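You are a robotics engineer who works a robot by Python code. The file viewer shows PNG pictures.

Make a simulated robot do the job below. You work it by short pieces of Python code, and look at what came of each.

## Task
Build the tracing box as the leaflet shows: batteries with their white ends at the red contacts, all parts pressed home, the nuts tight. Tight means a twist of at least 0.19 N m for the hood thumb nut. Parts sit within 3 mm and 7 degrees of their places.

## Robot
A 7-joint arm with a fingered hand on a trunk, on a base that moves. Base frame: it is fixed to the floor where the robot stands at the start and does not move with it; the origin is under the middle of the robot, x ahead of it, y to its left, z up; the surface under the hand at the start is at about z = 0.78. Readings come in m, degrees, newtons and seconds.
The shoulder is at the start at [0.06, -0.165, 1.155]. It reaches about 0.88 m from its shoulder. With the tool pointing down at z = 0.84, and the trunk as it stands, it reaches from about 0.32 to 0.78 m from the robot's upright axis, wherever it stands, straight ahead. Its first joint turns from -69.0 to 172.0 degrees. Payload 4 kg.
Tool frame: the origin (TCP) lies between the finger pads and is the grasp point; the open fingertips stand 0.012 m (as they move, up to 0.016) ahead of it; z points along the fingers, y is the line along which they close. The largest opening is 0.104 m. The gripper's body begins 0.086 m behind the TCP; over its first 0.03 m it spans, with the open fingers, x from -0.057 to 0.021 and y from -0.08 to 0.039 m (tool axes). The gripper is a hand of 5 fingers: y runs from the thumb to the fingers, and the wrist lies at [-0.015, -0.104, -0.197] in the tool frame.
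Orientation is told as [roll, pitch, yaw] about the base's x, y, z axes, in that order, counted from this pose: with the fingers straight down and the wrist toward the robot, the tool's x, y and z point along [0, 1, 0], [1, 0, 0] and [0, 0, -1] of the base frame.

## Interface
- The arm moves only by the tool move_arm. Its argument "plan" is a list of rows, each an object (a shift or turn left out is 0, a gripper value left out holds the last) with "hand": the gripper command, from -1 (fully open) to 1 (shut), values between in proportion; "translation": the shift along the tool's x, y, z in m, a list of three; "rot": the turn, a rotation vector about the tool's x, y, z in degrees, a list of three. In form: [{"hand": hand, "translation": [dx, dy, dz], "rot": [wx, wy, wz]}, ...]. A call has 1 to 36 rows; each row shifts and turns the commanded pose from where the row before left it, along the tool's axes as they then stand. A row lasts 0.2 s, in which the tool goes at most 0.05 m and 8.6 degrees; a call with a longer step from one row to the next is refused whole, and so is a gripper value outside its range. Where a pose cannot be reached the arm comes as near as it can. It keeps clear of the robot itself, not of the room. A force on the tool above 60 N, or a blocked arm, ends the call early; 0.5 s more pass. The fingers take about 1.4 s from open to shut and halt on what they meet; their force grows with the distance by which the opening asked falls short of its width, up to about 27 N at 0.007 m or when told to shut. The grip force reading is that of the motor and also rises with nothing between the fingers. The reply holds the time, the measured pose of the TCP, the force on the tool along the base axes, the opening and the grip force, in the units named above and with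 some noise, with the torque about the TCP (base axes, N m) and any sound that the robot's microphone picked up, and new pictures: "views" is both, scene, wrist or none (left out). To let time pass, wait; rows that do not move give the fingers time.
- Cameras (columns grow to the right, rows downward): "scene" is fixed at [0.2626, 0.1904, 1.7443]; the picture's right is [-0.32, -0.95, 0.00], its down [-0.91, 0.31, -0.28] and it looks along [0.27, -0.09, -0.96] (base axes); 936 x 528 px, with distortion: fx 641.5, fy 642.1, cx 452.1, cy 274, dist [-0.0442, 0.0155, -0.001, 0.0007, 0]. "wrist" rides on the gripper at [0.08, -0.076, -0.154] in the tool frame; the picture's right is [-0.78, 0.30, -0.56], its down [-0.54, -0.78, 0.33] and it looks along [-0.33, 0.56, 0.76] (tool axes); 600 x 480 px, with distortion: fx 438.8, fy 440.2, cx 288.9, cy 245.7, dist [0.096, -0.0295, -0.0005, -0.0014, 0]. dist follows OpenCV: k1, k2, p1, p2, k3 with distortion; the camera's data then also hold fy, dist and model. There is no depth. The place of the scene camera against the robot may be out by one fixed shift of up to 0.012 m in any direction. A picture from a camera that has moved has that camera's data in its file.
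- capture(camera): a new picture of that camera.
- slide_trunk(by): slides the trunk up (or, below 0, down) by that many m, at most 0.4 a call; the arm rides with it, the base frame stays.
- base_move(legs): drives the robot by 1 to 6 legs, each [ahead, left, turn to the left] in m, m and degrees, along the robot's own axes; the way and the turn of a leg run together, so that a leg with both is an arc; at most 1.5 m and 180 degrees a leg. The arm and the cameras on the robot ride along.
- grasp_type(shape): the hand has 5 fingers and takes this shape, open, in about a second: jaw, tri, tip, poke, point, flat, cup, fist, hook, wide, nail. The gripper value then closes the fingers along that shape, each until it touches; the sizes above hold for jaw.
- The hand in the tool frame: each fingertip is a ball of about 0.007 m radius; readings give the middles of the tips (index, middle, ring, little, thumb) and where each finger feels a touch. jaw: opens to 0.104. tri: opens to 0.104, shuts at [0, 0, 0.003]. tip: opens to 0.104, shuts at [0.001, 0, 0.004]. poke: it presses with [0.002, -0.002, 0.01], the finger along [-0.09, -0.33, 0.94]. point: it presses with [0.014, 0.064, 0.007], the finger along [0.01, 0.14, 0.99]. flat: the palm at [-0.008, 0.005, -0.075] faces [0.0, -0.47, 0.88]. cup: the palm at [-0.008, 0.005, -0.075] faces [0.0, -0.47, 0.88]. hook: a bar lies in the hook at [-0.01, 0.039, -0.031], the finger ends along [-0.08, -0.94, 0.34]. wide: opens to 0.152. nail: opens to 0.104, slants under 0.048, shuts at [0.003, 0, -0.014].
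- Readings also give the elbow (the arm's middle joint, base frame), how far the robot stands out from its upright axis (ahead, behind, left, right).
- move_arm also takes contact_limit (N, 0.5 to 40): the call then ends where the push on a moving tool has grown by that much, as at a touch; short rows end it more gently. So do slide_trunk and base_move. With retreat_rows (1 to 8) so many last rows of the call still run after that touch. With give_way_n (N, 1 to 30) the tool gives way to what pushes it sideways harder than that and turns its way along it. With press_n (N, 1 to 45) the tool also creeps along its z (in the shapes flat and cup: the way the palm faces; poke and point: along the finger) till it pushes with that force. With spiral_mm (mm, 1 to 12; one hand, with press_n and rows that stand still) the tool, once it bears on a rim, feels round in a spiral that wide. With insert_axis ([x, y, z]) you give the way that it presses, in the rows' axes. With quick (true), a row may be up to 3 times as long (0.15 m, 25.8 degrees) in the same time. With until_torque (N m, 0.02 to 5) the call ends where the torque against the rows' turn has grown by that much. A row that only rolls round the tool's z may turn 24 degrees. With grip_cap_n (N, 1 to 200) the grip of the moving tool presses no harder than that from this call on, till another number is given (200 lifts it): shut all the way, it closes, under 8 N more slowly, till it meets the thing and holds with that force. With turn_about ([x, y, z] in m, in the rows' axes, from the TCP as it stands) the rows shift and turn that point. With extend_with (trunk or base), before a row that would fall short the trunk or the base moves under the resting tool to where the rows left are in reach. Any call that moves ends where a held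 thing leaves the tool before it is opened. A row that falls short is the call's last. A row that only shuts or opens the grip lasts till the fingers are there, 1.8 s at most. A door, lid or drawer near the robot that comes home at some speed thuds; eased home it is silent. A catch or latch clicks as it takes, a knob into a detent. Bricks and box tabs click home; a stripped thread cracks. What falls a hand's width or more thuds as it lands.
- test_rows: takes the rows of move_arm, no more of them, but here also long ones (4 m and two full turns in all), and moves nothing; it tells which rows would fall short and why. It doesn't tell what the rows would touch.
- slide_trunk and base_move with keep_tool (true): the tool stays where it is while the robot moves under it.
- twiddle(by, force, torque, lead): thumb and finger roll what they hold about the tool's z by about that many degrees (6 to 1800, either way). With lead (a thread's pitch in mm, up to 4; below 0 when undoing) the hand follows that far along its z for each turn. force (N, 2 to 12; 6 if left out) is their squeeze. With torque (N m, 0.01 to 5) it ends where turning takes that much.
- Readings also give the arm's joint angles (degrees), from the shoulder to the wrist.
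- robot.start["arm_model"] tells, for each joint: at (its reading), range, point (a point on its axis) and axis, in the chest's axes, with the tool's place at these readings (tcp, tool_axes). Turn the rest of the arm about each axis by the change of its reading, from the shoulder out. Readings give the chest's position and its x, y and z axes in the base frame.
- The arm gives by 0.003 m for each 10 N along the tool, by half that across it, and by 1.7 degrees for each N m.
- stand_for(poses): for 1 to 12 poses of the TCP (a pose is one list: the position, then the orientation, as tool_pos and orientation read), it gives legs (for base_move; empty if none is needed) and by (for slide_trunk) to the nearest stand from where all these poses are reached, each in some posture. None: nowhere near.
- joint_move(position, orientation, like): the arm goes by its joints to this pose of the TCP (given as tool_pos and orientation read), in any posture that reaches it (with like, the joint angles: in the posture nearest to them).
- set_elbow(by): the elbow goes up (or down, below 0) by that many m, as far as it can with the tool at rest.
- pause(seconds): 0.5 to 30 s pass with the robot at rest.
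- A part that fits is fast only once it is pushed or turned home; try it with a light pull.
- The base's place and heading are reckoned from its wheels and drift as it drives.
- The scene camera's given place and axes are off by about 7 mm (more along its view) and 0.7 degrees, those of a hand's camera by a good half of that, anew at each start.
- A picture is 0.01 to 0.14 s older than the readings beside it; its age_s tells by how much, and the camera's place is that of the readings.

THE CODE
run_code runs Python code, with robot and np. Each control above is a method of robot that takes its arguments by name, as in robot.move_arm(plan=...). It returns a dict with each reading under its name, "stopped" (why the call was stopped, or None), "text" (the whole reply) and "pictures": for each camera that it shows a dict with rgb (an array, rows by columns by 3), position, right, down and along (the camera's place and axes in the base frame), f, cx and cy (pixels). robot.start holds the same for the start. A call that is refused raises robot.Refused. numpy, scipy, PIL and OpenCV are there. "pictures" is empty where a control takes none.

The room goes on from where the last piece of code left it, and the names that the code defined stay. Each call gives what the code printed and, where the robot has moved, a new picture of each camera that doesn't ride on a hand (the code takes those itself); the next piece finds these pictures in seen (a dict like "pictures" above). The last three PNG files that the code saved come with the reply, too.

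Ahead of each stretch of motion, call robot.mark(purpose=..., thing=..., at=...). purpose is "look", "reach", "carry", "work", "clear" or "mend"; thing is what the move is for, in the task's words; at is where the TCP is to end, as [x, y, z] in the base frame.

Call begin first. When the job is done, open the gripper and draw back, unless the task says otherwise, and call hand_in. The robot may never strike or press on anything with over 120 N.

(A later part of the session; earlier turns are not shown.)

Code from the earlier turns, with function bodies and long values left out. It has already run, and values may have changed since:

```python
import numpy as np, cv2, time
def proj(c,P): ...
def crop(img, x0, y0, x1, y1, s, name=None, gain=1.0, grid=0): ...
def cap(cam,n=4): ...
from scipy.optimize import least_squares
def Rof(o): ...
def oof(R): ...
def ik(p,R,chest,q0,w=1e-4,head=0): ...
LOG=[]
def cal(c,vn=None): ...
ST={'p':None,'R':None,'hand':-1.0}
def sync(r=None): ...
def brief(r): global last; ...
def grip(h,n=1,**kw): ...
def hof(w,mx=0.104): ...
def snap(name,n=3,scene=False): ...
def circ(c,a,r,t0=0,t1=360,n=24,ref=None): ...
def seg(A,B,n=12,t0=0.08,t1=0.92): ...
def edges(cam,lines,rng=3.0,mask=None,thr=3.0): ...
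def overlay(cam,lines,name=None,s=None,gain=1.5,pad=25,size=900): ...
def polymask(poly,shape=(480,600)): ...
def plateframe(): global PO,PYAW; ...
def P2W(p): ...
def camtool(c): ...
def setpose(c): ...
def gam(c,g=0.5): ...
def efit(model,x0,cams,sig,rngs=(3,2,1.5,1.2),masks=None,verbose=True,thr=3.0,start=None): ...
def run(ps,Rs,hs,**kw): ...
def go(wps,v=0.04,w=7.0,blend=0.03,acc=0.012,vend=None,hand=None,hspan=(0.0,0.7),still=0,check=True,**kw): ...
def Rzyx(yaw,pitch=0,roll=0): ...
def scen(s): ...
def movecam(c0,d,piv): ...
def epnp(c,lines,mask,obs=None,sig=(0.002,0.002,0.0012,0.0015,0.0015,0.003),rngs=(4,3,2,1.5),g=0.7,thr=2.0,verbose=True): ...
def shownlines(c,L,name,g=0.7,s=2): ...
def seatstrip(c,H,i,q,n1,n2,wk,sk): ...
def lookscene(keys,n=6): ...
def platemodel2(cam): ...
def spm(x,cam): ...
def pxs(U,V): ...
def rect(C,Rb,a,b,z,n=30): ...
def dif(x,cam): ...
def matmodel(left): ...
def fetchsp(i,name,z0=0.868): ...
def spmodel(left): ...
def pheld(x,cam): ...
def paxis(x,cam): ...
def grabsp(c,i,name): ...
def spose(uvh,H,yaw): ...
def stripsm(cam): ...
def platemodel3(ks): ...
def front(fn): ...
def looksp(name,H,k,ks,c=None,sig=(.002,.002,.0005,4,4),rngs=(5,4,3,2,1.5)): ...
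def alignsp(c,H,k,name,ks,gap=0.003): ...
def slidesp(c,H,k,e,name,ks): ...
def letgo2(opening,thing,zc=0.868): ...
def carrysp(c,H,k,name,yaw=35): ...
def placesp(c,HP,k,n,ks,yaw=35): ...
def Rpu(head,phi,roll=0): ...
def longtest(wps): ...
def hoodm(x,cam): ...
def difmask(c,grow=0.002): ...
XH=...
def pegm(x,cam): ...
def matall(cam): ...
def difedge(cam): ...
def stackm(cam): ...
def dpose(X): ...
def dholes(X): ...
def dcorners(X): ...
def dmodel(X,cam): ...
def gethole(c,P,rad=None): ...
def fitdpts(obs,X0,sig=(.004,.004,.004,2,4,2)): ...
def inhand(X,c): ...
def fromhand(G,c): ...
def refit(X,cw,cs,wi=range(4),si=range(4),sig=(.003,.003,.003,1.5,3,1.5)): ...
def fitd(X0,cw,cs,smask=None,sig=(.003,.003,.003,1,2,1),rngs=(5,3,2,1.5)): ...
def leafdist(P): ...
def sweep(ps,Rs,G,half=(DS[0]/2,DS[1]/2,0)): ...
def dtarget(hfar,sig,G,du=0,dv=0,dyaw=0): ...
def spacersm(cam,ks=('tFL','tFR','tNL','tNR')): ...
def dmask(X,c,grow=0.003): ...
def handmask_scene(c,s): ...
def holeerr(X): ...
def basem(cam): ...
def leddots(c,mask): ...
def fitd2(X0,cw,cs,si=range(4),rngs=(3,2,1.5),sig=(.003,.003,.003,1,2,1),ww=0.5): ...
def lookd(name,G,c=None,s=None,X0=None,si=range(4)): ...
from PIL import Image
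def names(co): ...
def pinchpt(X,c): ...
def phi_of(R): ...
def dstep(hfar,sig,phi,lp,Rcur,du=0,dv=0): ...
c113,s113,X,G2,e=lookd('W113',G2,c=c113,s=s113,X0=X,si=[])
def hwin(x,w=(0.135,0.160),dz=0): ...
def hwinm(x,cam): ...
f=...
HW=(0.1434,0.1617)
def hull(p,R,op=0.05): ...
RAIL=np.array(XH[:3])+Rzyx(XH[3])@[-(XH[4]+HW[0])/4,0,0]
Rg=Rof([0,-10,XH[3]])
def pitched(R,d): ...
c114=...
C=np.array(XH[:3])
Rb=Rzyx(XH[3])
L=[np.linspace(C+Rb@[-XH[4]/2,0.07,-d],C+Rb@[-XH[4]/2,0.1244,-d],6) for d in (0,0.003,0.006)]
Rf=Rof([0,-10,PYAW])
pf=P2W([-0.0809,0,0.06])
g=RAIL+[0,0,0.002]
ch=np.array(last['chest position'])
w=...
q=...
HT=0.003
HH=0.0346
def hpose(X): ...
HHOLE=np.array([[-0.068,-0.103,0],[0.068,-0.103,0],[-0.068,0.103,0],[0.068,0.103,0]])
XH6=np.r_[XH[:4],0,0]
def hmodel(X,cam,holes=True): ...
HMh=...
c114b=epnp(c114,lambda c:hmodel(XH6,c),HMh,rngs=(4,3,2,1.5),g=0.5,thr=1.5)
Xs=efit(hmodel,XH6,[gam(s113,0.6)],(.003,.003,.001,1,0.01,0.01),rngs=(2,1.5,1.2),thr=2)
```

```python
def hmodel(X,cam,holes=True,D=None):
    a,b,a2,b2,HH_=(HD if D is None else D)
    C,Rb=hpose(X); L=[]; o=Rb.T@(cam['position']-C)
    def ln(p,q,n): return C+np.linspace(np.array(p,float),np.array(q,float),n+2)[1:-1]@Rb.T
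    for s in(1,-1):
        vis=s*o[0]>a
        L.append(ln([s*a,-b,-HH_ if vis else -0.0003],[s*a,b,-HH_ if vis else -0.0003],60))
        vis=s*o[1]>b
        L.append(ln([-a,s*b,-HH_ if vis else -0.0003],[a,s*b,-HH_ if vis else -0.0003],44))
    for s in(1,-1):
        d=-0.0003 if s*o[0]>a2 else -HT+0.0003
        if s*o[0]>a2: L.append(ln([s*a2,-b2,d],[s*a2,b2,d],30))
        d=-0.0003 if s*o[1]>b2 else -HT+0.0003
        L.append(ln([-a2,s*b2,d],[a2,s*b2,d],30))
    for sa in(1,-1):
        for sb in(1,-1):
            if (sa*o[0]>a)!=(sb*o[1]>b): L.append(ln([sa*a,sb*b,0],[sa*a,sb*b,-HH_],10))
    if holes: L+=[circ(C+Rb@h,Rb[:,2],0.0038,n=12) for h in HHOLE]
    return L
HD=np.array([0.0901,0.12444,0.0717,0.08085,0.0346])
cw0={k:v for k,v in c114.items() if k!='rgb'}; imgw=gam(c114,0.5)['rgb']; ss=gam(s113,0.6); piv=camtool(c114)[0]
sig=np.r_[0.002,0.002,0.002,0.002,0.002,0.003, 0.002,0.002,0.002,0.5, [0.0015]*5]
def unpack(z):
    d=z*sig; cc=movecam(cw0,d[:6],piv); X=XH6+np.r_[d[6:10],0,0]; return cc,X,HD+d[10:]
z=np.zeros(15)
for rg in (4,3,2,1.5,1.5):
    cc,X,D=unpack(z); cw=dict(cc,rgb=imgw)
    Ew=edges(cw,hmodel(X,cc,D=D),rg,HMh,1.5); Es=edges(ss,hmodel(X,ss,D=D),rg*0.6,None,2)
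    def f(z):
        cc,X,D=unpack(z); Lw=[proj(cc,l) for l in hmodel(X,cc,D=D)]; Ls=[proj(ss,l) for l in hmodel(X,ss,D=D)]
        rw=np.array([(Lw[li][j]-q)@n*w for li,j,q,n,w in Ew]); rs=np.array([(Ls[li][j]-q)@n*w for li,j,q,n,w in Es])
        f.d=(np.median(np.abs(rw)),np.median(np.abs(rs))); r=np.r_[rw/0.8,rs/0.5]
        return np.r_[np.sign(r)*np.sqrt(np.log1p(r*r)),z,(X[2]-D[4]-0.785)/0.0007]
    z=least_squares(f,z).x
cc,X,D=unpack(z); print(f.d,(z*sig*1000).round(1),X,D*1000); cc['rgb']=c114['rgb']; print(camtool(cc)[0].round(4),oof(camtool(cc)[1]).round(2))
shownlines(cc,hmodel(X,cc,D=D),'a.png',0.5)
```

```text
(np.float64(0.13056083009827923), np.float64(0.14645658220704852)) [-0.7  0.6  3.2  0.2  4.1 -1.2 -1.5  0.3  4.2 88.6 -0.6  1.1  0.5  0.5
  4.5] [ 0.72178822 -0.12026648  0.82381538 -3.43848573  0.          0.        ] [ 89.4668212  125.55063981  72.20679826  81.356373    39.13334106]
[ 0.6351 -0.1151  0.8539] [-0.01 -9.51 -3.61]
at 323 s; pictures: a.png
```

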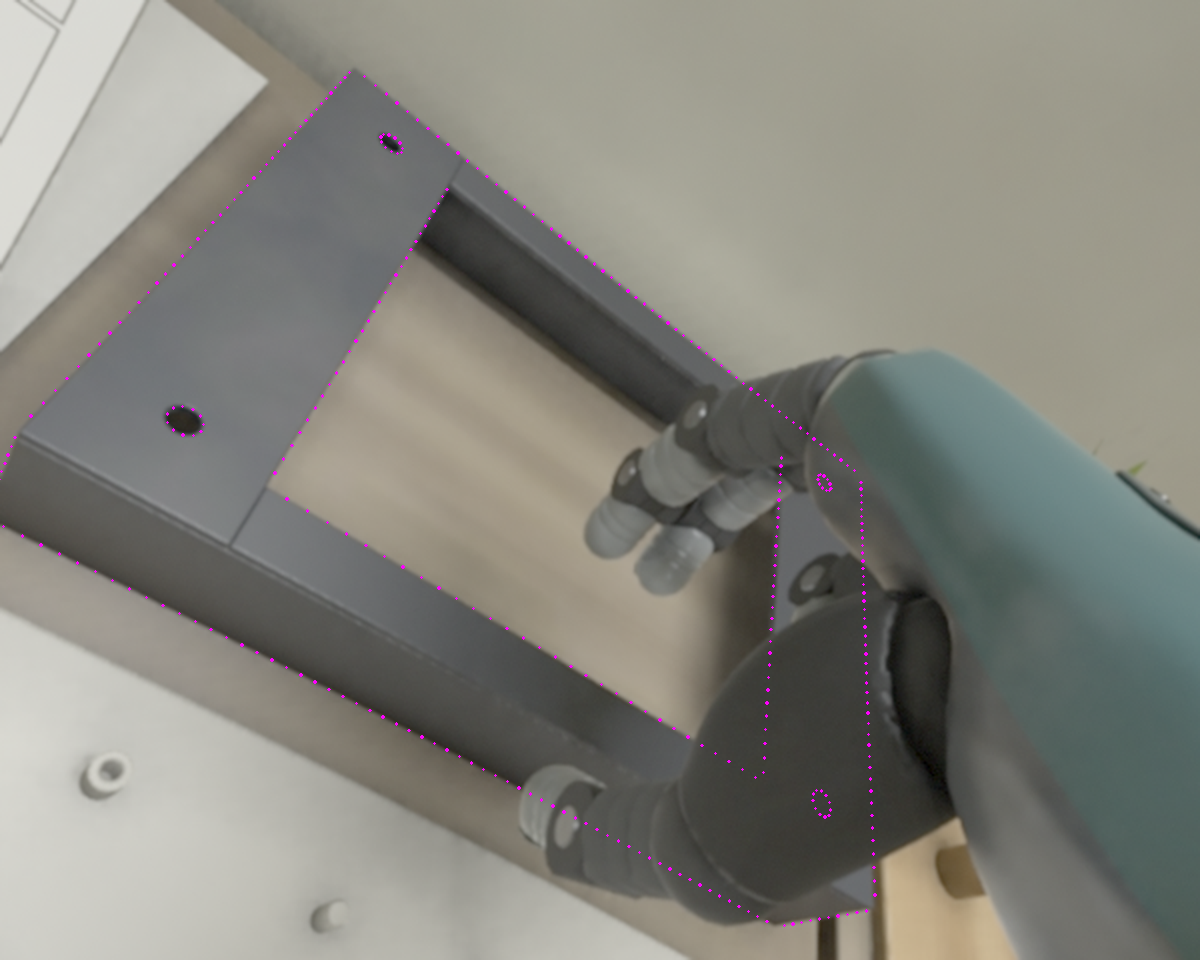

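```python
HD=D.copy(); XH6=X.copy(); c114b=cc
setpose(c114b)
C,Rb=hpose(XH6); Rg=Rof([0,-10,XH6[3]])
g=C+Rb@[-(HD[0]+HD[2])/2,0,-0.0012]; print(g.round(4))
robot.mark(purpose='reach',thing='hood frame',at=[float(v) for v in g])
r=go([(g+[0,0,0.012],Rg),(g,Rg)],v=0.008,blend=0.004,hand=hof(0.036),hspan=(0,0.8),still=1,contact_limit=4,grip_cap_n=200)
c115=cal(snap('W115',4))
def hrel(c,X,mask,sig=(0.003,0.003,0.003,0.002,0.002,0.003)):
    c=epnp(c,lambda cc:hmodel(X,cc),mask,sig=sig,rngs=(6,4,3,2,1.5),g=0.5,thr=1.5); p,R=camtool(c); C,Rb=hpose(X)
    print('TCP in hood frame mm',((Rb.T@(p-C))*1000).round(1),'rel ori',oof(Rb.T@R).round(2)); return c
HMh=polymask([(255,395),(262,362),(295,358),(340,375),(350,340),(383,316),(398,300),(400,275),(405,255),(385,254),(350,290),(335,315),(298,305),(282,285),(305,225),(350,190),(420,172),(475,170),(600,255),(600,480),(490,480),(470,420),(440,431),(410,441),(380,455),(370,468),(330,455),(275,430)],(480,600))
c115=hrel(c115,XH6,HMh)
shownlines(c115,hmodel(XH6,c115),'a.png',0.5)
```

```text
tool in map [ 0.6351 -0.1151  0.8539] [-0.01 -9.51 -3.61]  reading-map mm [ 2.1 -1.5 -3.7]
[ 0.6411 -0.1154  0.8226]
time_s: 324.4 | tool_pos: [0.6426, -0.116, 0.8177] | orientation: [-0.2, -10.2, -3.6] | wrist_force: [-0.1, -0.5, -0.1] | torque: [-0.02, 0.0, 0.0] | opening: 0.0366 | gripper_force: 0.1 | fingertips: [[0.0095, 0.0255, 0.004], [-0.0082, 0.025, 0.0038], [-0.0242, -0.0073, -0.0553], [-0.0361, -0.0084, -0.0616], [0.0003, -0.0264, 0.0034]] | joint angles: [92.9, 63.0, -120.0, 104.7, -150.9, 41.0, -97.6] | elbow: [0.2786, -0.299, 1.1445] | joints allow a turn about the tool's z of: [320.0, -30.0]
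   err mm [ 1.5 -0.6 -4.9] deg [-0.21 -0.19 -0.2 ]
mount [ 0.0807 -0.0757 -0.1525] [ 0.06 -0.13  0.02]
epnp n 214 med 0.13 mm [-2.1  0.5  6.3] deg [-0.01  0.27 -0.08] {}
TCP in hood frame mm [-81.    0.8  -1.7] rel ori [-0.11 -9.91 -0.18]
at 324 s; pictures: scene, a.png
```

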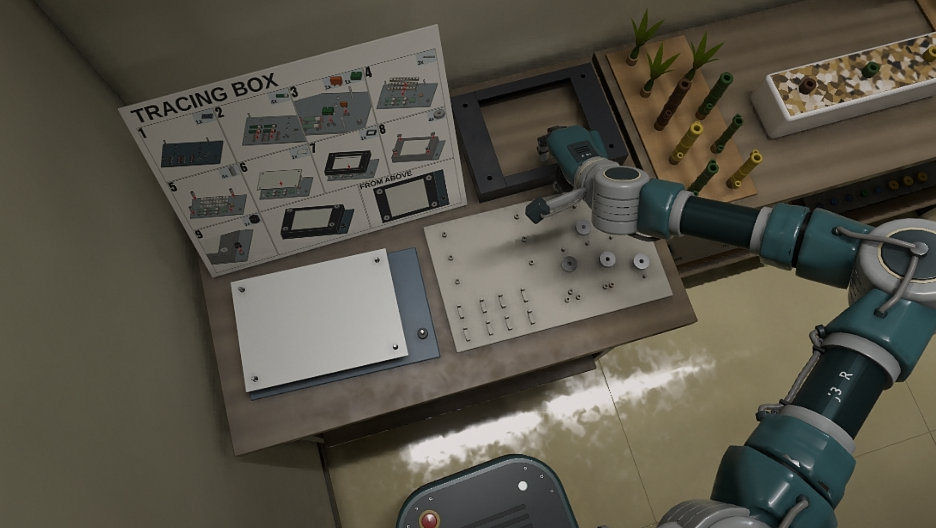

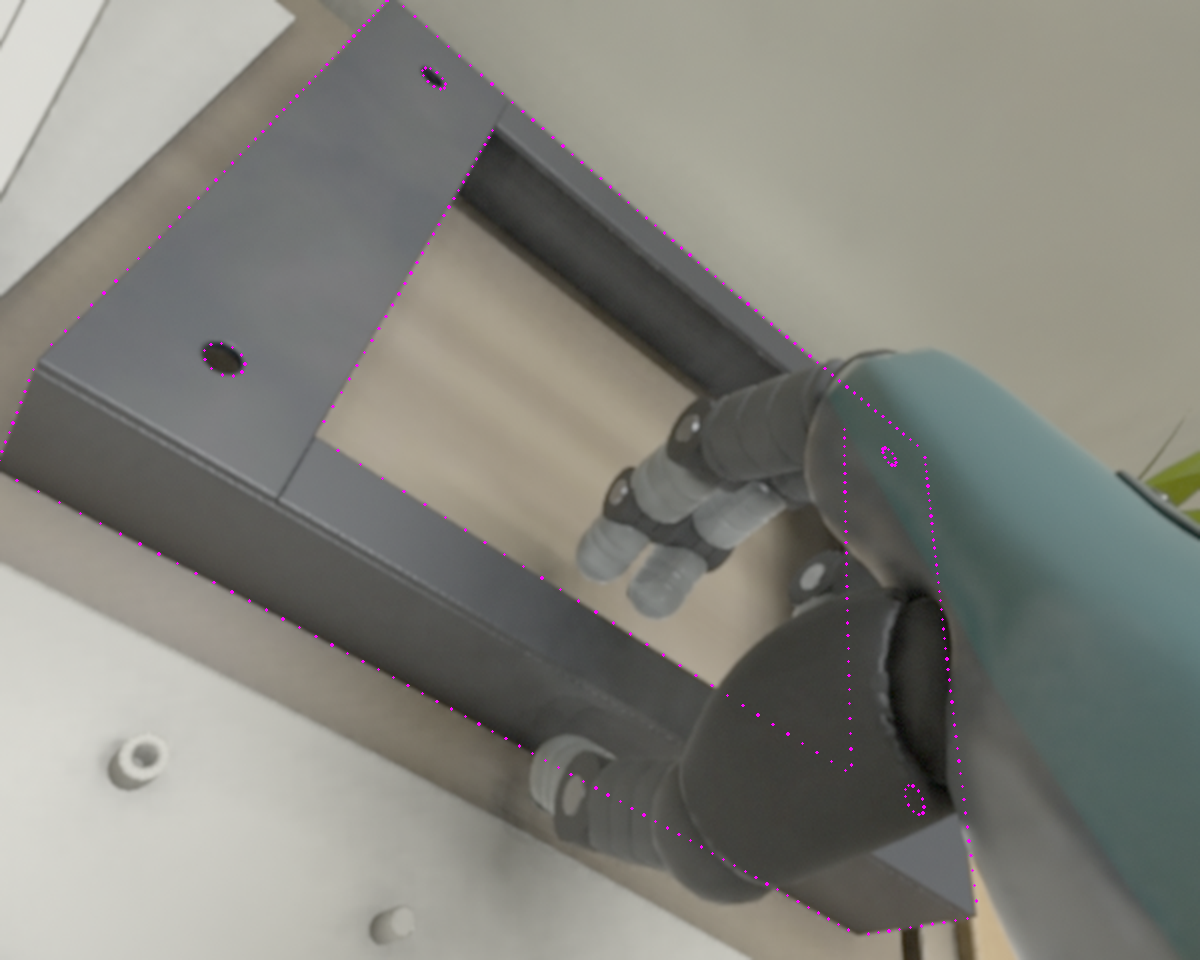

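```python
setpose(c115)
r=grip(1.0)
c116=cal(snap('W116',3)); c116=hrel(c116,XH6,HMh)
print(last['opening'],last['gripper_force'])
shownlines(c116,hmodel(XH6,c116),'a.png',0.5)
```

```text
tool in map [ 0.641  -0.1147  0.8221] [-0.11 -9.91 -3.62]  reading-map mm [ 1.6 -1.3 -4.4]
time_s: 325.9 | tool_pos: [0.6427, -0.1156, 0.8177] | orientation: [0.0, -10.1, -3.7] | wrist_force: [0.2, -0.2, -0.2] | mean force: [0.12, 0.05, 0.01] | torque: [0.03, 0.04, 0.02] | opening: 0.0147 | gripper_force: 27.2 | fingertips: [[0.0079, 0.0129, 0.0031], [-0.009, 0.0133, 0.0041], [-0.0248, -0.006, -0.0558], [-0.0363, -0.0078, -0.0633], [0.0006, -0.0152, 0.0029]] | touch: [[0.0081, 0.0083, 0.0036], [-0.009, 0.0081, 0.0036], -, -, [0.0001, -0.0108, 0.0042]] | joint angles: [92.9, 63.0, -120.0, 104.7, -150.8, 41.0, -97.6] | elbow: [0.2786, -0.299, 1.1445] | joints allow a turn about the tool's z of: [320.0, -30.0]
   err mm [ 1.7 -0.9 -4.4] deg [ 0.1  -0.19 -0.06]
mount [ 0.0809 -0.0761 -0.1522] [ 0.1   0.   -0.12]
epnp n 217 med 0.14 mm [-0.2  0.5  6.5] deg [-0.    0.17 -0.1 ] {}
TCP in hood frame mm [-79.1   1.3  -1.5] rel ori [-0.08 -9.97 -0.21]
0.0147 27.2
at 326 s; pictures: scene, a.png
```

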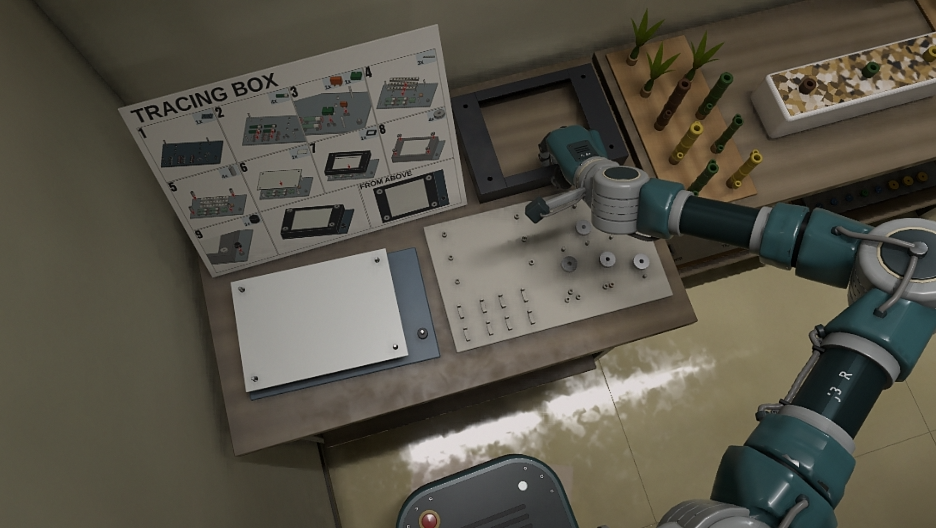

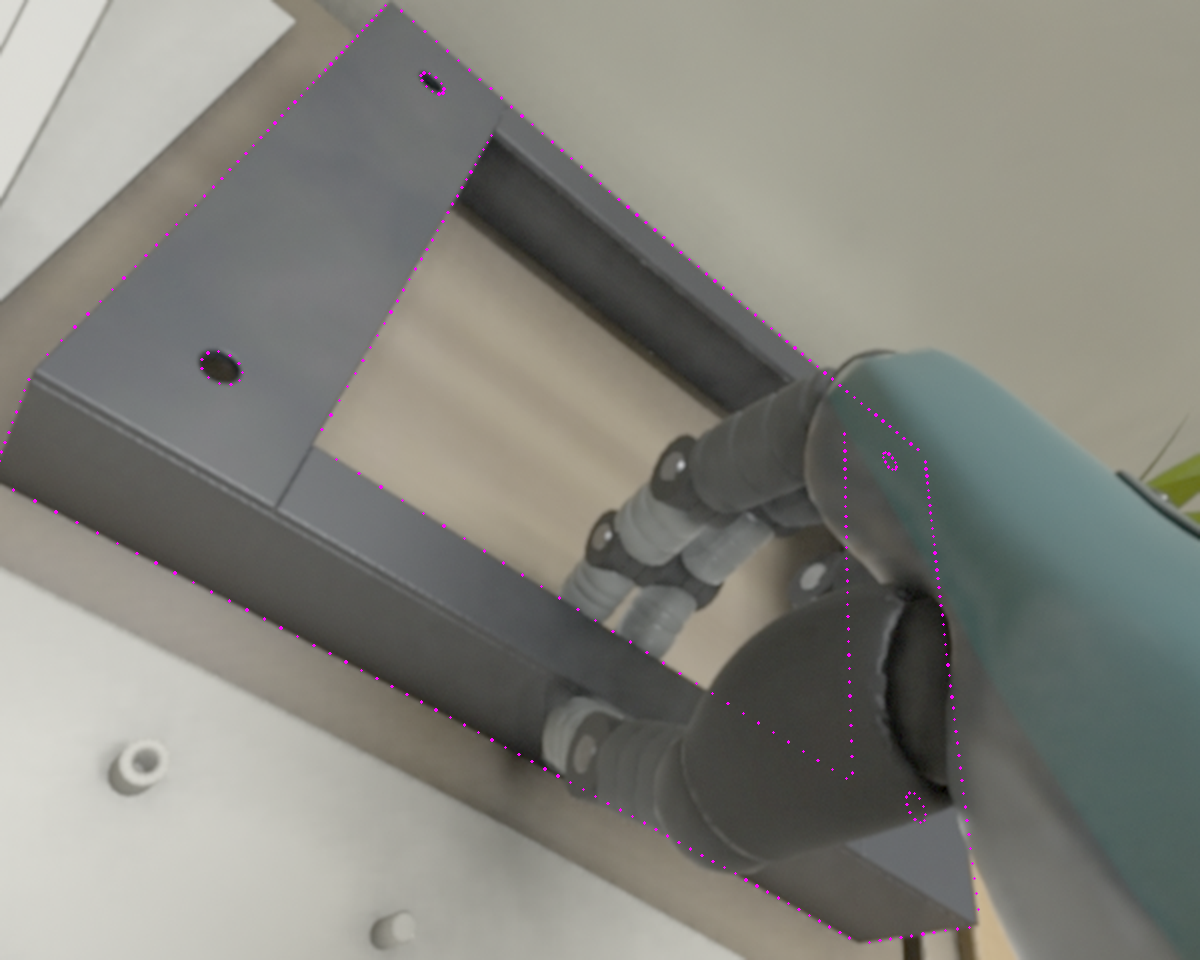

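```python
sync(); pa=ST['p'].copy(); Ra=ST['R'].copy()
robot.mark(purpose='carry',thing='hood frame',at=[float(v) for v in P2W([-0.08,0,0.046])])
ps=[pa+[0,0,z] for z in(0.002,0.006,0.012,0.018,0.022,0.022,0.022)]
r=run(ps,[Ra]*7,[None]*7)
c117=cal(snap('W117',4))
def hfit(c,X0,mask,rngs=(12,8,5,3,2,1.5),sig=(.004,.004,.004,2,4,2),others=[],omasks=[]):
    return efit(hmodel,X0,[gam(c,0.5)]+others,sig,masks=[mask]+omasks,rngs=rngs,thr=1.5)
def hin(X,c):
    p,R=camtool(c); C,Rb=hpose(X); print('TCP in hood frame mm',((Rb.T@(p-C))*1000).round(1),'rel ori',oof(Rb.T@R).round(2),'hood ypr',np.round(X[3:],2)); return R.T@(C-p),R.T@Rb
GH=hin(XH6,c116)
X=fromhand(GH,c117); shownlines(c117,hmodel(X,c117),'b.png',0.5)
X=hfit(c117,X,HMh); GH1=hin(X,c117)
shownlines(c117,hmodel(X,c117),'a.png',0.5)
```

```text
time_s: 327.7 | tool_pos: [0.6435, -0.1158, 0.8406] | orientation: [0.0, -10.1, -3.7] | wrist_force: [0.3, 0.4, -1.5] | mean force: [-0.17, -0.14, -1.67] | torque: [0.04, 0.17, 0.0] | opening: 0.0114 | gripper_force: 27.0 | fingertips: [[0.0061, 0.0127, 0.0048], [-0.0103, 0.0136, 0.0038], [-0.0247, -0.0049, -0.0663], [-0.0365, -0.0045, -0.0703], [-0.0029, -0.0138, 0.0016]] | touch: [[0.006, 0.0087, 0.0027], [-0.0114, 0.0087, 0.0034], -, -, [-0.0029, -0.0102, 0.0033]] | joint angles: [96.1, 64.2, -119.8, 106.3, -146.6, 42.4, -101.3] | elbow: [0.2767, -0.3032, 1.1492] | joints allow a turn about the tool's z of: [320.0, -30.0]
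   err mm [ 0.8 -0.2  0.9] deg [0. 0. 0.]
mount [ 0.0803 -0.0771 -0.1532] [ 0.18 -0.02 -0.14]
TCP in hood frame mm [-79.1   1.3  -1.5] rel ori [-0.08 -9.97 -0.21] hood ypr [-3.44  0.    0.  ]
efit n [210] med px 0.13 [ 0.7233 -0.1248  0.837  -5.3855  2.6684  0.1866]
TCP in hood frame mm [-80.9   1.9  -1.2] rel ori [ -0.33 -12.85   1.97] hood ypr [-5.39  2.67  0.19]
at 328 s; pictures: scene, b.png, a.png
```

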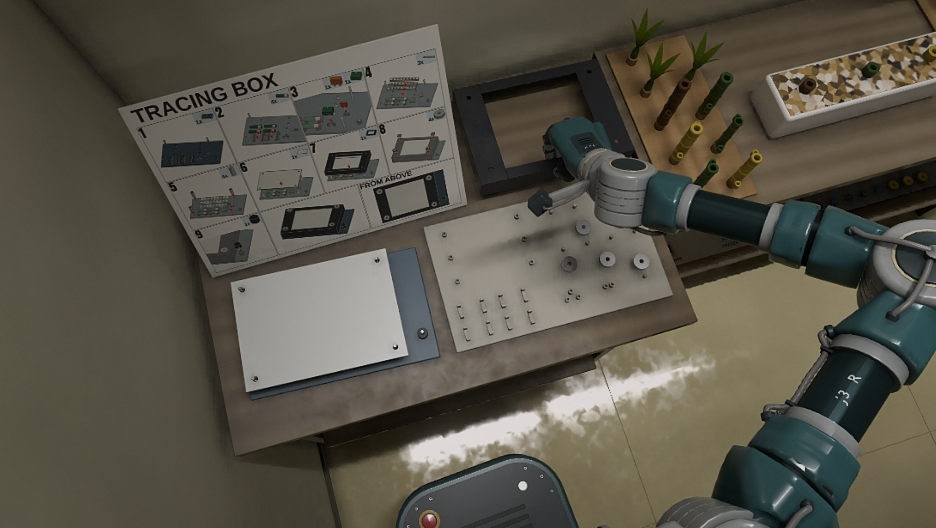

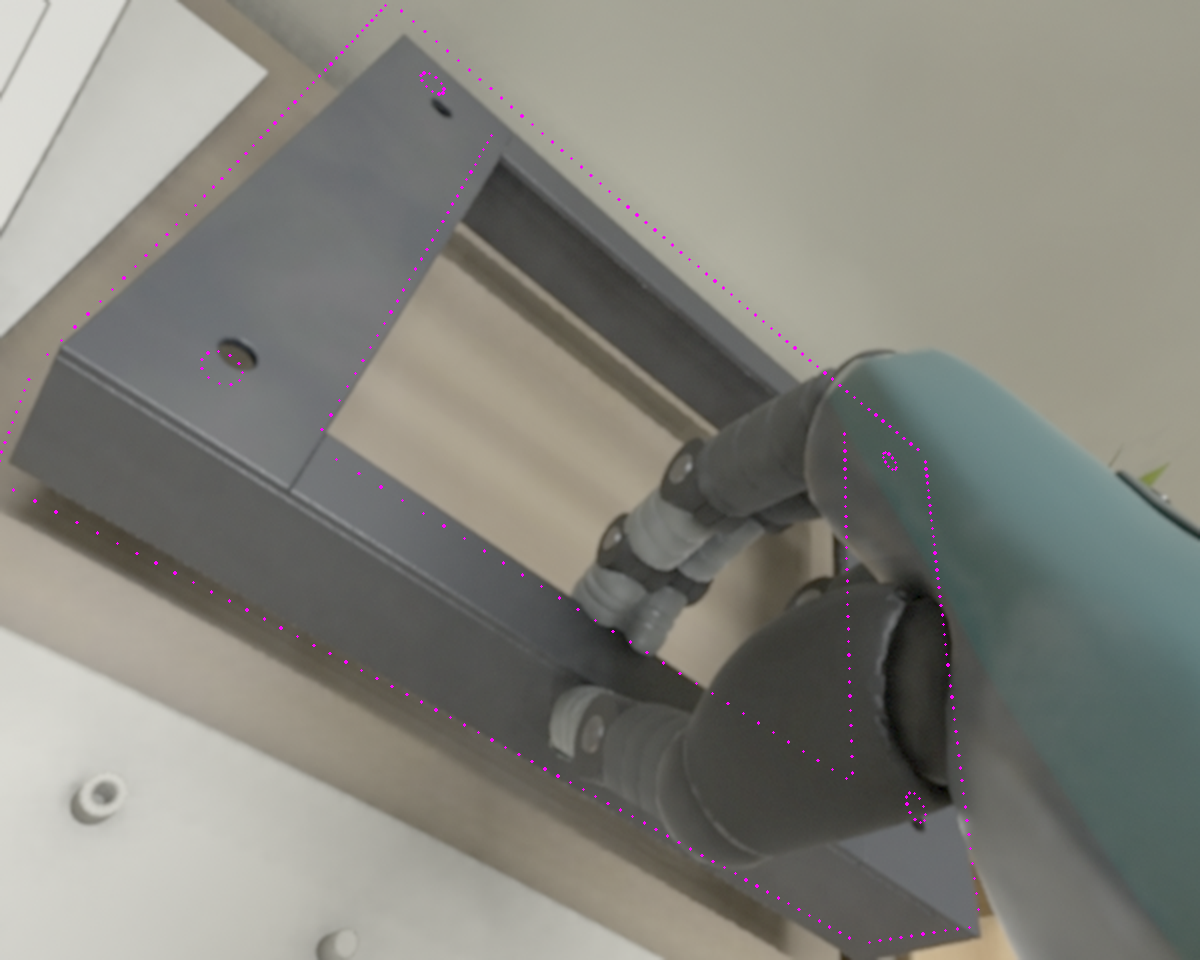

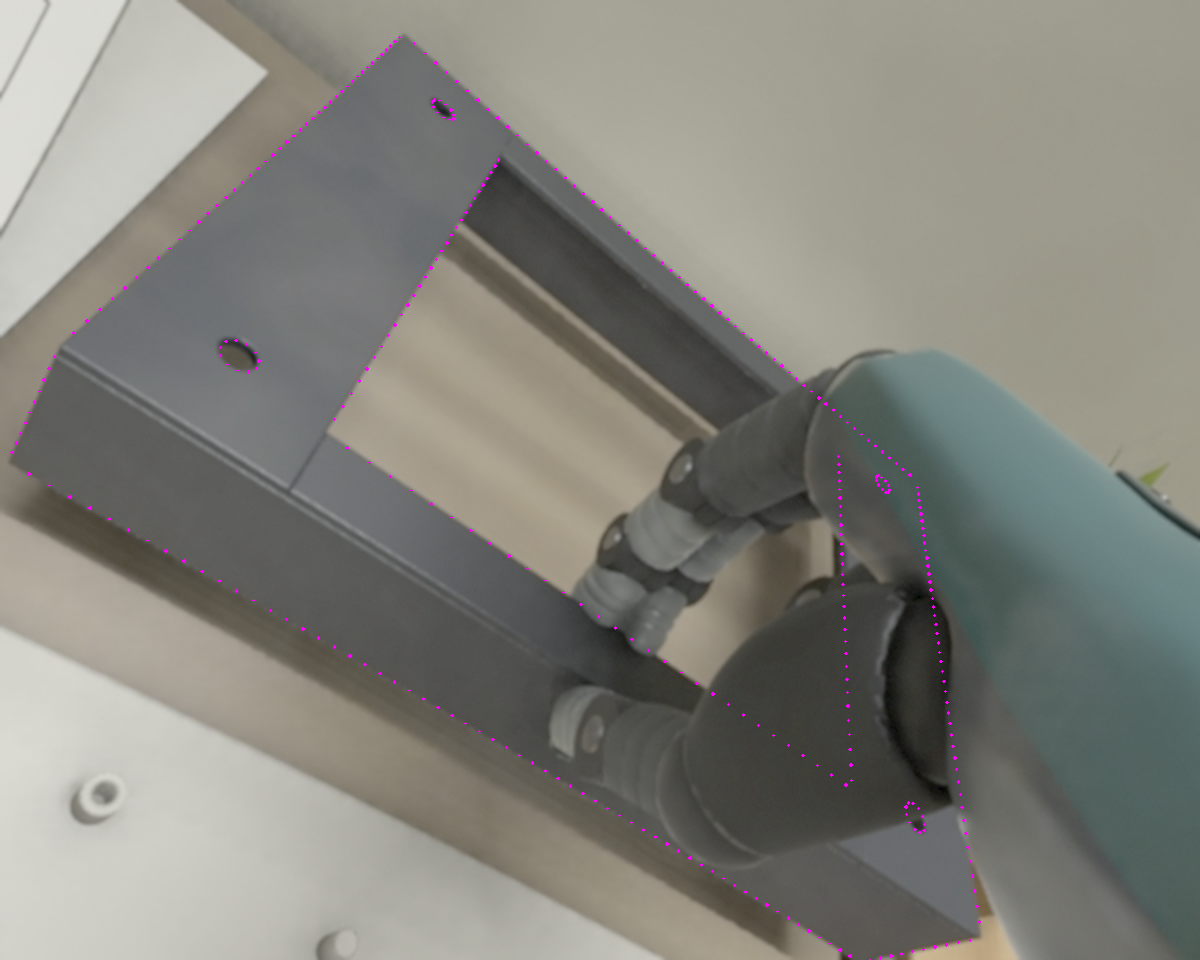

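```python
def htarget(C,yaw,G,pitch=0,roll=0):
    Rb=Rzyx(yaw,pitch,roll); Rn=Rb@G[1].T; return np.array(C)-Rn@G[0],Rn
def hcorners(p,R,G):
    C=p+R@G[0];Rb=R@G[1]; return np.concatenate([np.concatenate(rect(C,Rb,2*HD[0],2*HD[1],dz,n=15)+[C+np.array([[sa*HD[0],sb*HD[1],dz] for sa in(1,-1) for sb in(1,-1)])@Rb.T]) for dz in(0,-HD[4])])
sync()
w1=htarget([0.712,-0.126,0.885],-5.5,GH1)
print(w1[0].round(3),oof(w1[1]).round(1))
r=go([w1],v=0.012,w=1.5,still=1)
c118=cal(snap('W118',4)); X=hfit(c118,fromhand(GH1,c118),HMh); GH2=hin(X,c118)
shownlines(c118,hmodel(X,c118),'a.png',0.5)
```

```text
[ 0.632 -0.116  0.884] [ -0.3 -12.8  -3.5]
time_s: 329.2 | tool_pos: [0.6316, -0.1153, 0.8835] | orientation: [-0.3, -13.3, -3.4] | wrist_force: [0.4, 0.5, -1.0] | torque: [-0.1, 0.0, 0.02] | opening: 0.0084 | gripper_force: 27.0 | fingertips: [[0.0106, 0.0104, 0.0031], [-0.008, 0.011, 0.0042], [-0.0247, -0.0049, -0.0663], [-0.0365, -0.0045, -0.0703], [0.0019, -0.0112, 0.0021]] | touch: [[0.016, 0.009, 0.0115], [-0.0064, 0.0093, 0.0115], -, -, [0.0005, -0.0069, 0.0034]] | joint angles: [98.8, 68.6, -118.0, 112.5, -148.0, 45.7, -102.2] | elbow: [0.2501, -0.3128, 1.161] | joints allow a turn about the tool's z of: [320.0, -30.0]
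   err mm [-0.1  1.1 -0.3] deg [ 0.   -0.46  0.14]
mount [ 0.0791 -0.0749 -0.1541] [ 0.02 -0.05  0.04]
efit n [60] med px 0.22 [ 0.7065 -0.124   0.8939 -5.0218 -5.7731  3.0082]
TCP in hood frame mm [-75.1   1.2  -3. ] rel ori [-3.1  -7.44  1.98] hood ypr [-5.02 -5.77  3.01]
at 329 s; pictures: scene, a.png
```

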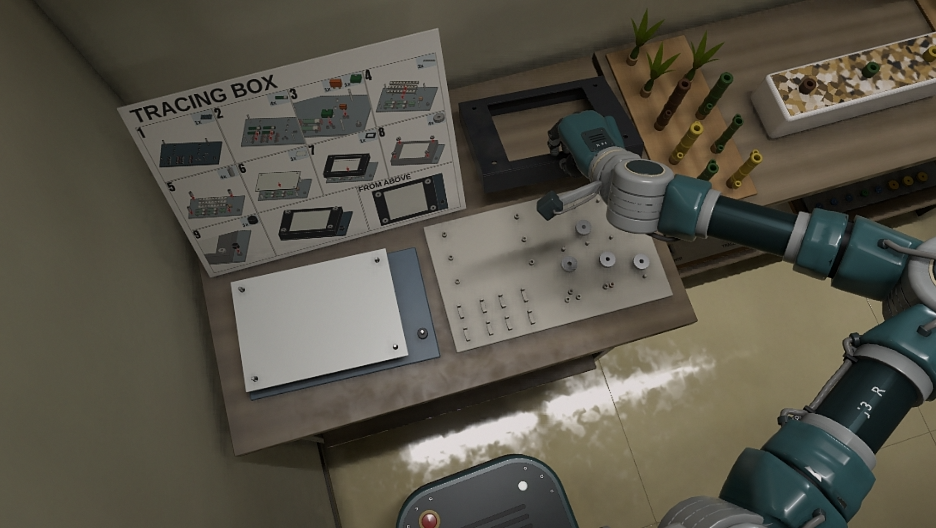

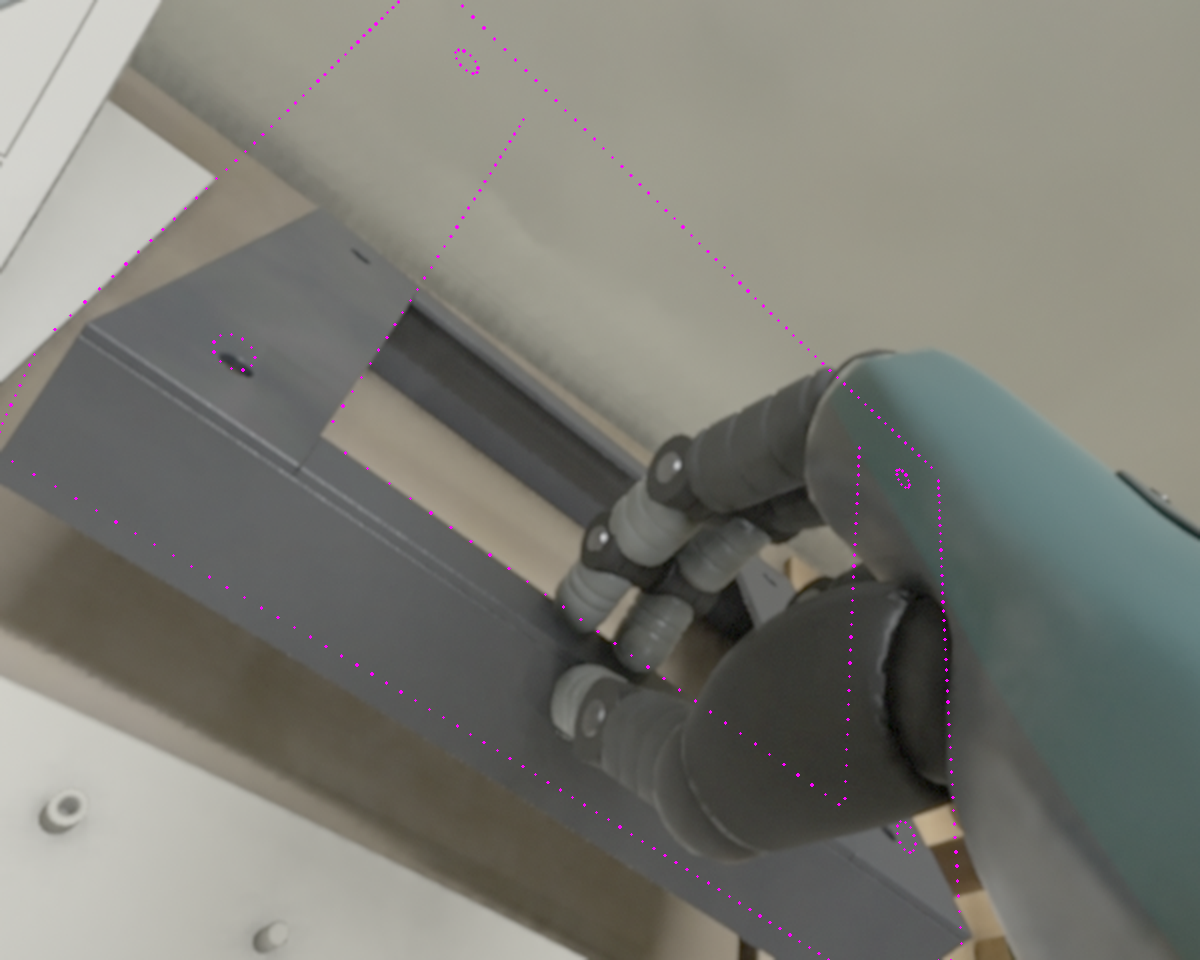

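```python
r=robot.capture(camera='wrist'); print(r['text'])
c119=cal(r['pictures']['wrist']); s119=cal(cap('scene',2))
Image.fromarray(np.clip(gam(c119,0.5)['rgb'],0,255).astype(np.uint8)).resize((1200,960)).save('a.png')
crop(gam(s119,0.5)['rgb'],440,40,660,230,5,'b.png')
```

```text
taken
at 329 s; pictures: a.png, b.png
```

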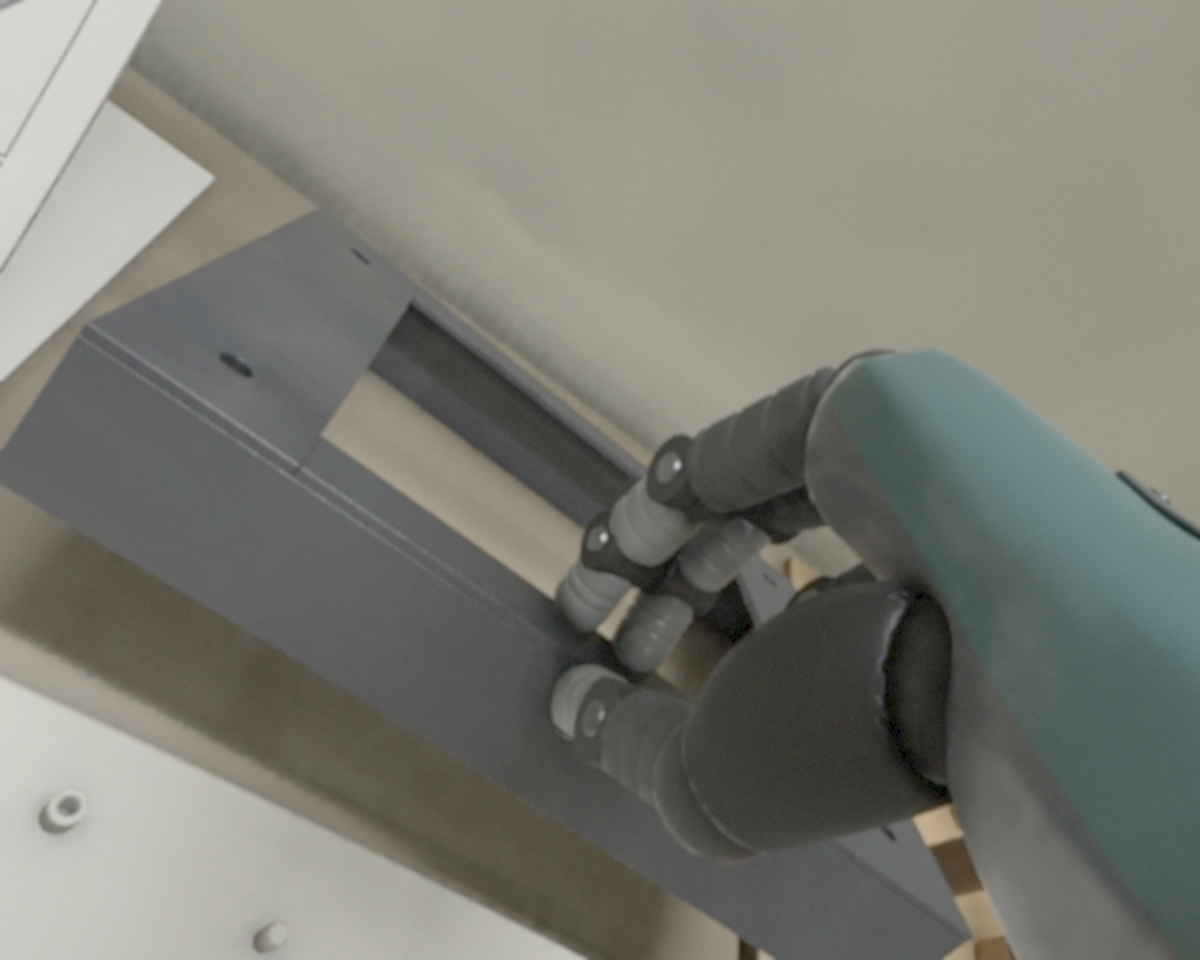

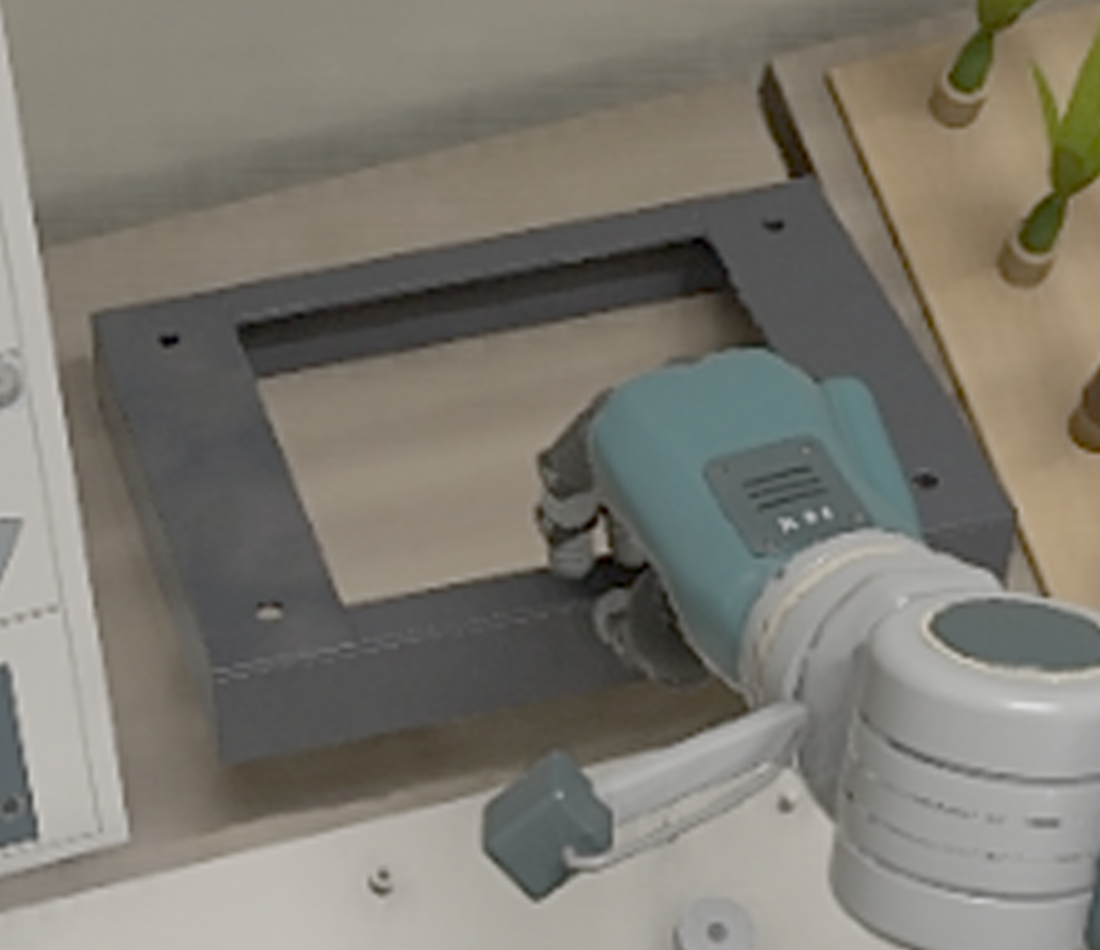

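```python
obsw={(-1,1):(88/2,325/2),(1,1):(320/2,207/2),(-1,-1):(970/2,935/2)}
def f(X):
    C,Rb=hpose(X); r=[proj(c119,C+Rb@[a*HD[0],b*HD[1],0])-np.array(uv)+0.25 for (a,b),uv in obsw.items()]
    r+=[proj(c119,C+Rb@HHOLE[i])-np.array(uv)/2+0.25 for i,uv in ((2,(236,364)),(3,(361,256)),(1,(769,578)))]
    return np.ravel(r)
X=least_squares(f,[0.71,-0.124,0.85,-5,20,0],x_scale=[.001,.001,.001,1,1,1]).x; print(X,np.abs(f(X)).max())
X=hfit(c119,X,HMh,rngs=(3,2,1.5)); GH3=hin(X,c119); XT=X.copy()
C,Rb=hpose(X)
for b in(1,-1): print((C+Rb@[HD[0],b*HD[1],-HD[4]]).round(4),(C+Rb@[-HD[0],b*HD[1],-HD[4]]).round(4))
p,R=camtool(c119)
for t in np.array(last['fingertips'])[[0,1,4]]: print(((Rb.T@(p+R@t-C))*1000).round(1))
shownlines(c119,hmodel(X,c119),'a.png',0.5)
```

```text
[ 0.71180741 -0.12786309  0.84872678 -7.26761384 21.62498973  0.16336136] 1.7465358421953
efit n [228] med px 0.20 [ 0.7112 -0.1278  0.8494 -7.3078 21.7811  0.101 ]
TCP in hood frame mm [-86.5   1.5   2.1] rel ori [ -2.12 -35.02   4.71] hood ypr [-7.31 21.78  0.1 ]
[ 0.7952 -0.012   0.7801] [0.6304 0.0092 0.8465]
[ 0.7631 -0.261   0.7797] [ 0.5983 -0.2399  0.8461]
[-76.8  12.8   5.2]
[-74.6  -5.7   5.2]
[-94.5   2.7  -6.1]
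at 329 s; pictures: a.png
```

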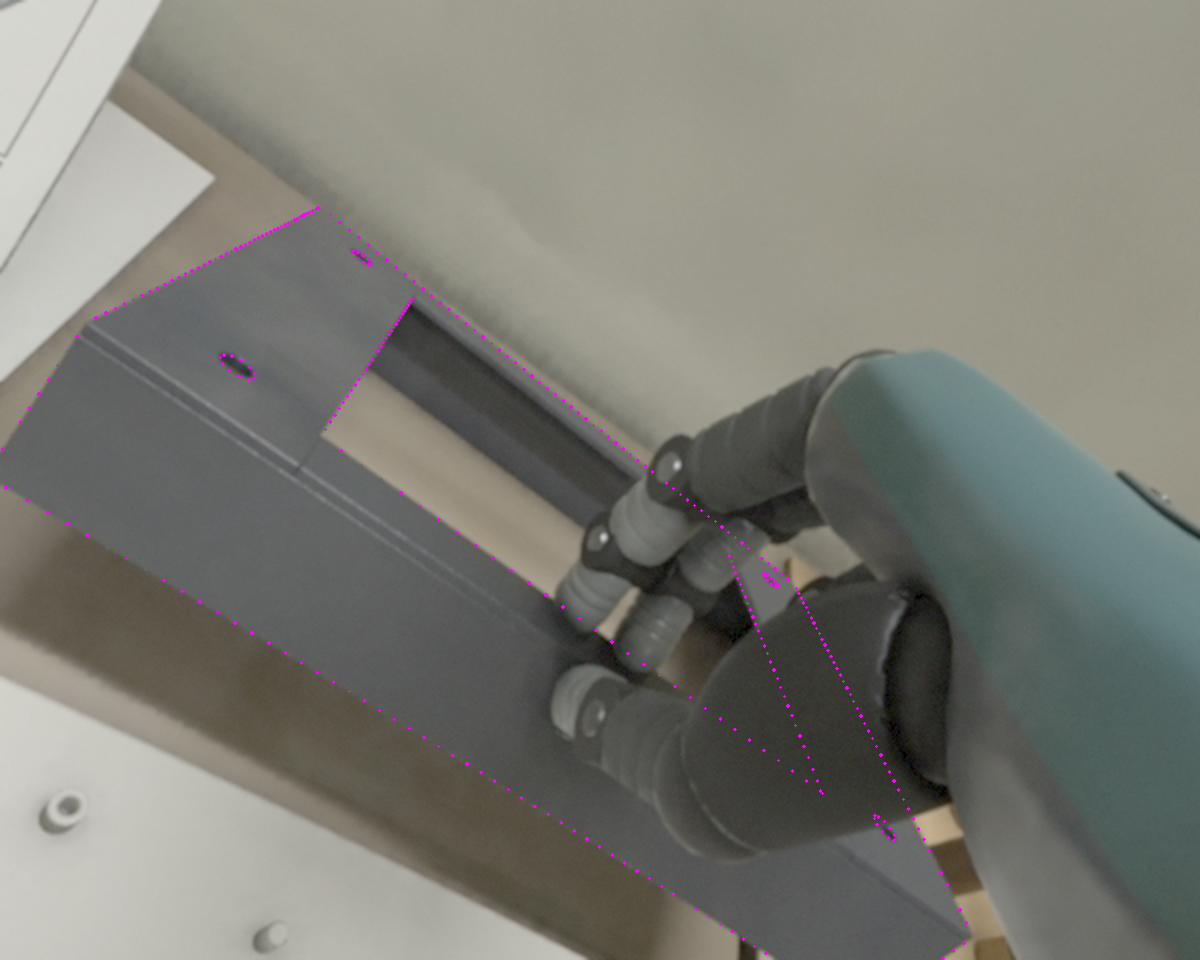

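```python
setpose(c119); C,Rb=hpose(XT); Fe=C+Rb@[HD[0],0,-HD[4]]
wps=[]
for t in np.linspace(0,1,9)[1:]:
    Rn=Rzyx(XT[3],XT[4]*(1-t),XT[5]*(1-t)); Fn=Fe+np.array([0.018,0.001,0])*min(1,t*1.3)
    wps.append(htarget(Fn-Rn@[HD[0],0,-HD[4]],XT[3],GH3,XT[4]*(1-t),XT[5]*(1-t)))
print([(w[0].round(3).tolist(),oof(w[1]).round(0).tolist()) for w in wps]); print(longtest(wps))
print(hull(*wps[-1],0.01)[:,2].min())
robot.mark(purpose='mend',thing='hood frame',at=[float(v) for v in wps[-1][0]])
r=go(wps,v=0.008,w=2.5,blend=0.002,still=2,contact_limit=4)
c120=cal(snap('W120',4)); s120=cal(cap('scene',4))
X=fromhand(GH3,c120); shownlines(c120,hmodel(X,c120),'a.png',0.5)
```

```text
tool in map [ 0.6325 -0.1162  0.8835] [ -0.23 -13.3   -3.41]  reading-map mm [-0.9  0.9  0. ]
[([0.631, -0.115, 0.876], [-0.0, -16.0, -3.0]), ([0.629, -0.115, 0.869], [-1.0, -19.0, -3.0]), ([0.628, -0.114, 0.861], [-1.0, -21.0, -3.0]), ([0.627, -0.113, 0.854], [-1.0, -24.0, -3.0]), ([0.627, -0.113, 0.846], [-1.0, -27.0, -3.0]), ([0.627, -0.112, 0.838], [-2.0, -30.0, -3.0]), ([0.625, -0.112, 0.829], [-2.0, -32.0, -3.0]), ([0.623, -0.112, 0.821], [-2.0, -35.0, -3.0])]
would fall short: row 5, 6, 7, 8 (row 5: joint 5 at its end (1 is at the shoulder); short by 0.008 m and 3.0 degrees; another posture of the arm reaches the last pose; with extend_with the robot looks for a place from which the rows are in reach)
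fingertips at the last pose, as now bent (base frame): [[0.633, -0.102, 0.824], [0.633, -0.121, 0.824], [0.579, -0.133, 0.872], [0.576, -0.145, 0.877], [0.614, -0.111, 0.813]]
0.8006939393213064
Traceback (most recent call last):
  File "code191", line 9, in <module>
    r=go(wps,v=0.008,w=2.5,blend=0.002,still=2,contact_limit=4)
RuntimeError: would fall short: row 6, 7, 9 (row 6: joint 5, 7 at its end (1 is at the shoulder); short by 0.006 m and 3.0 degrees; another posture of the arm reaches the last pose; with extend_with the robot looks for a place from which the rows are in reach)
fingertips at the last pose, as now bent (base frame): [[0.633, -0.102, 0.824], [0.633, -0.121, 0.824], [0.579, -0.133, 0.872], [0.576, -0.145, 0.877], [0.614, -0.111, 0.813]]
at 329 s; pictures: scene
```

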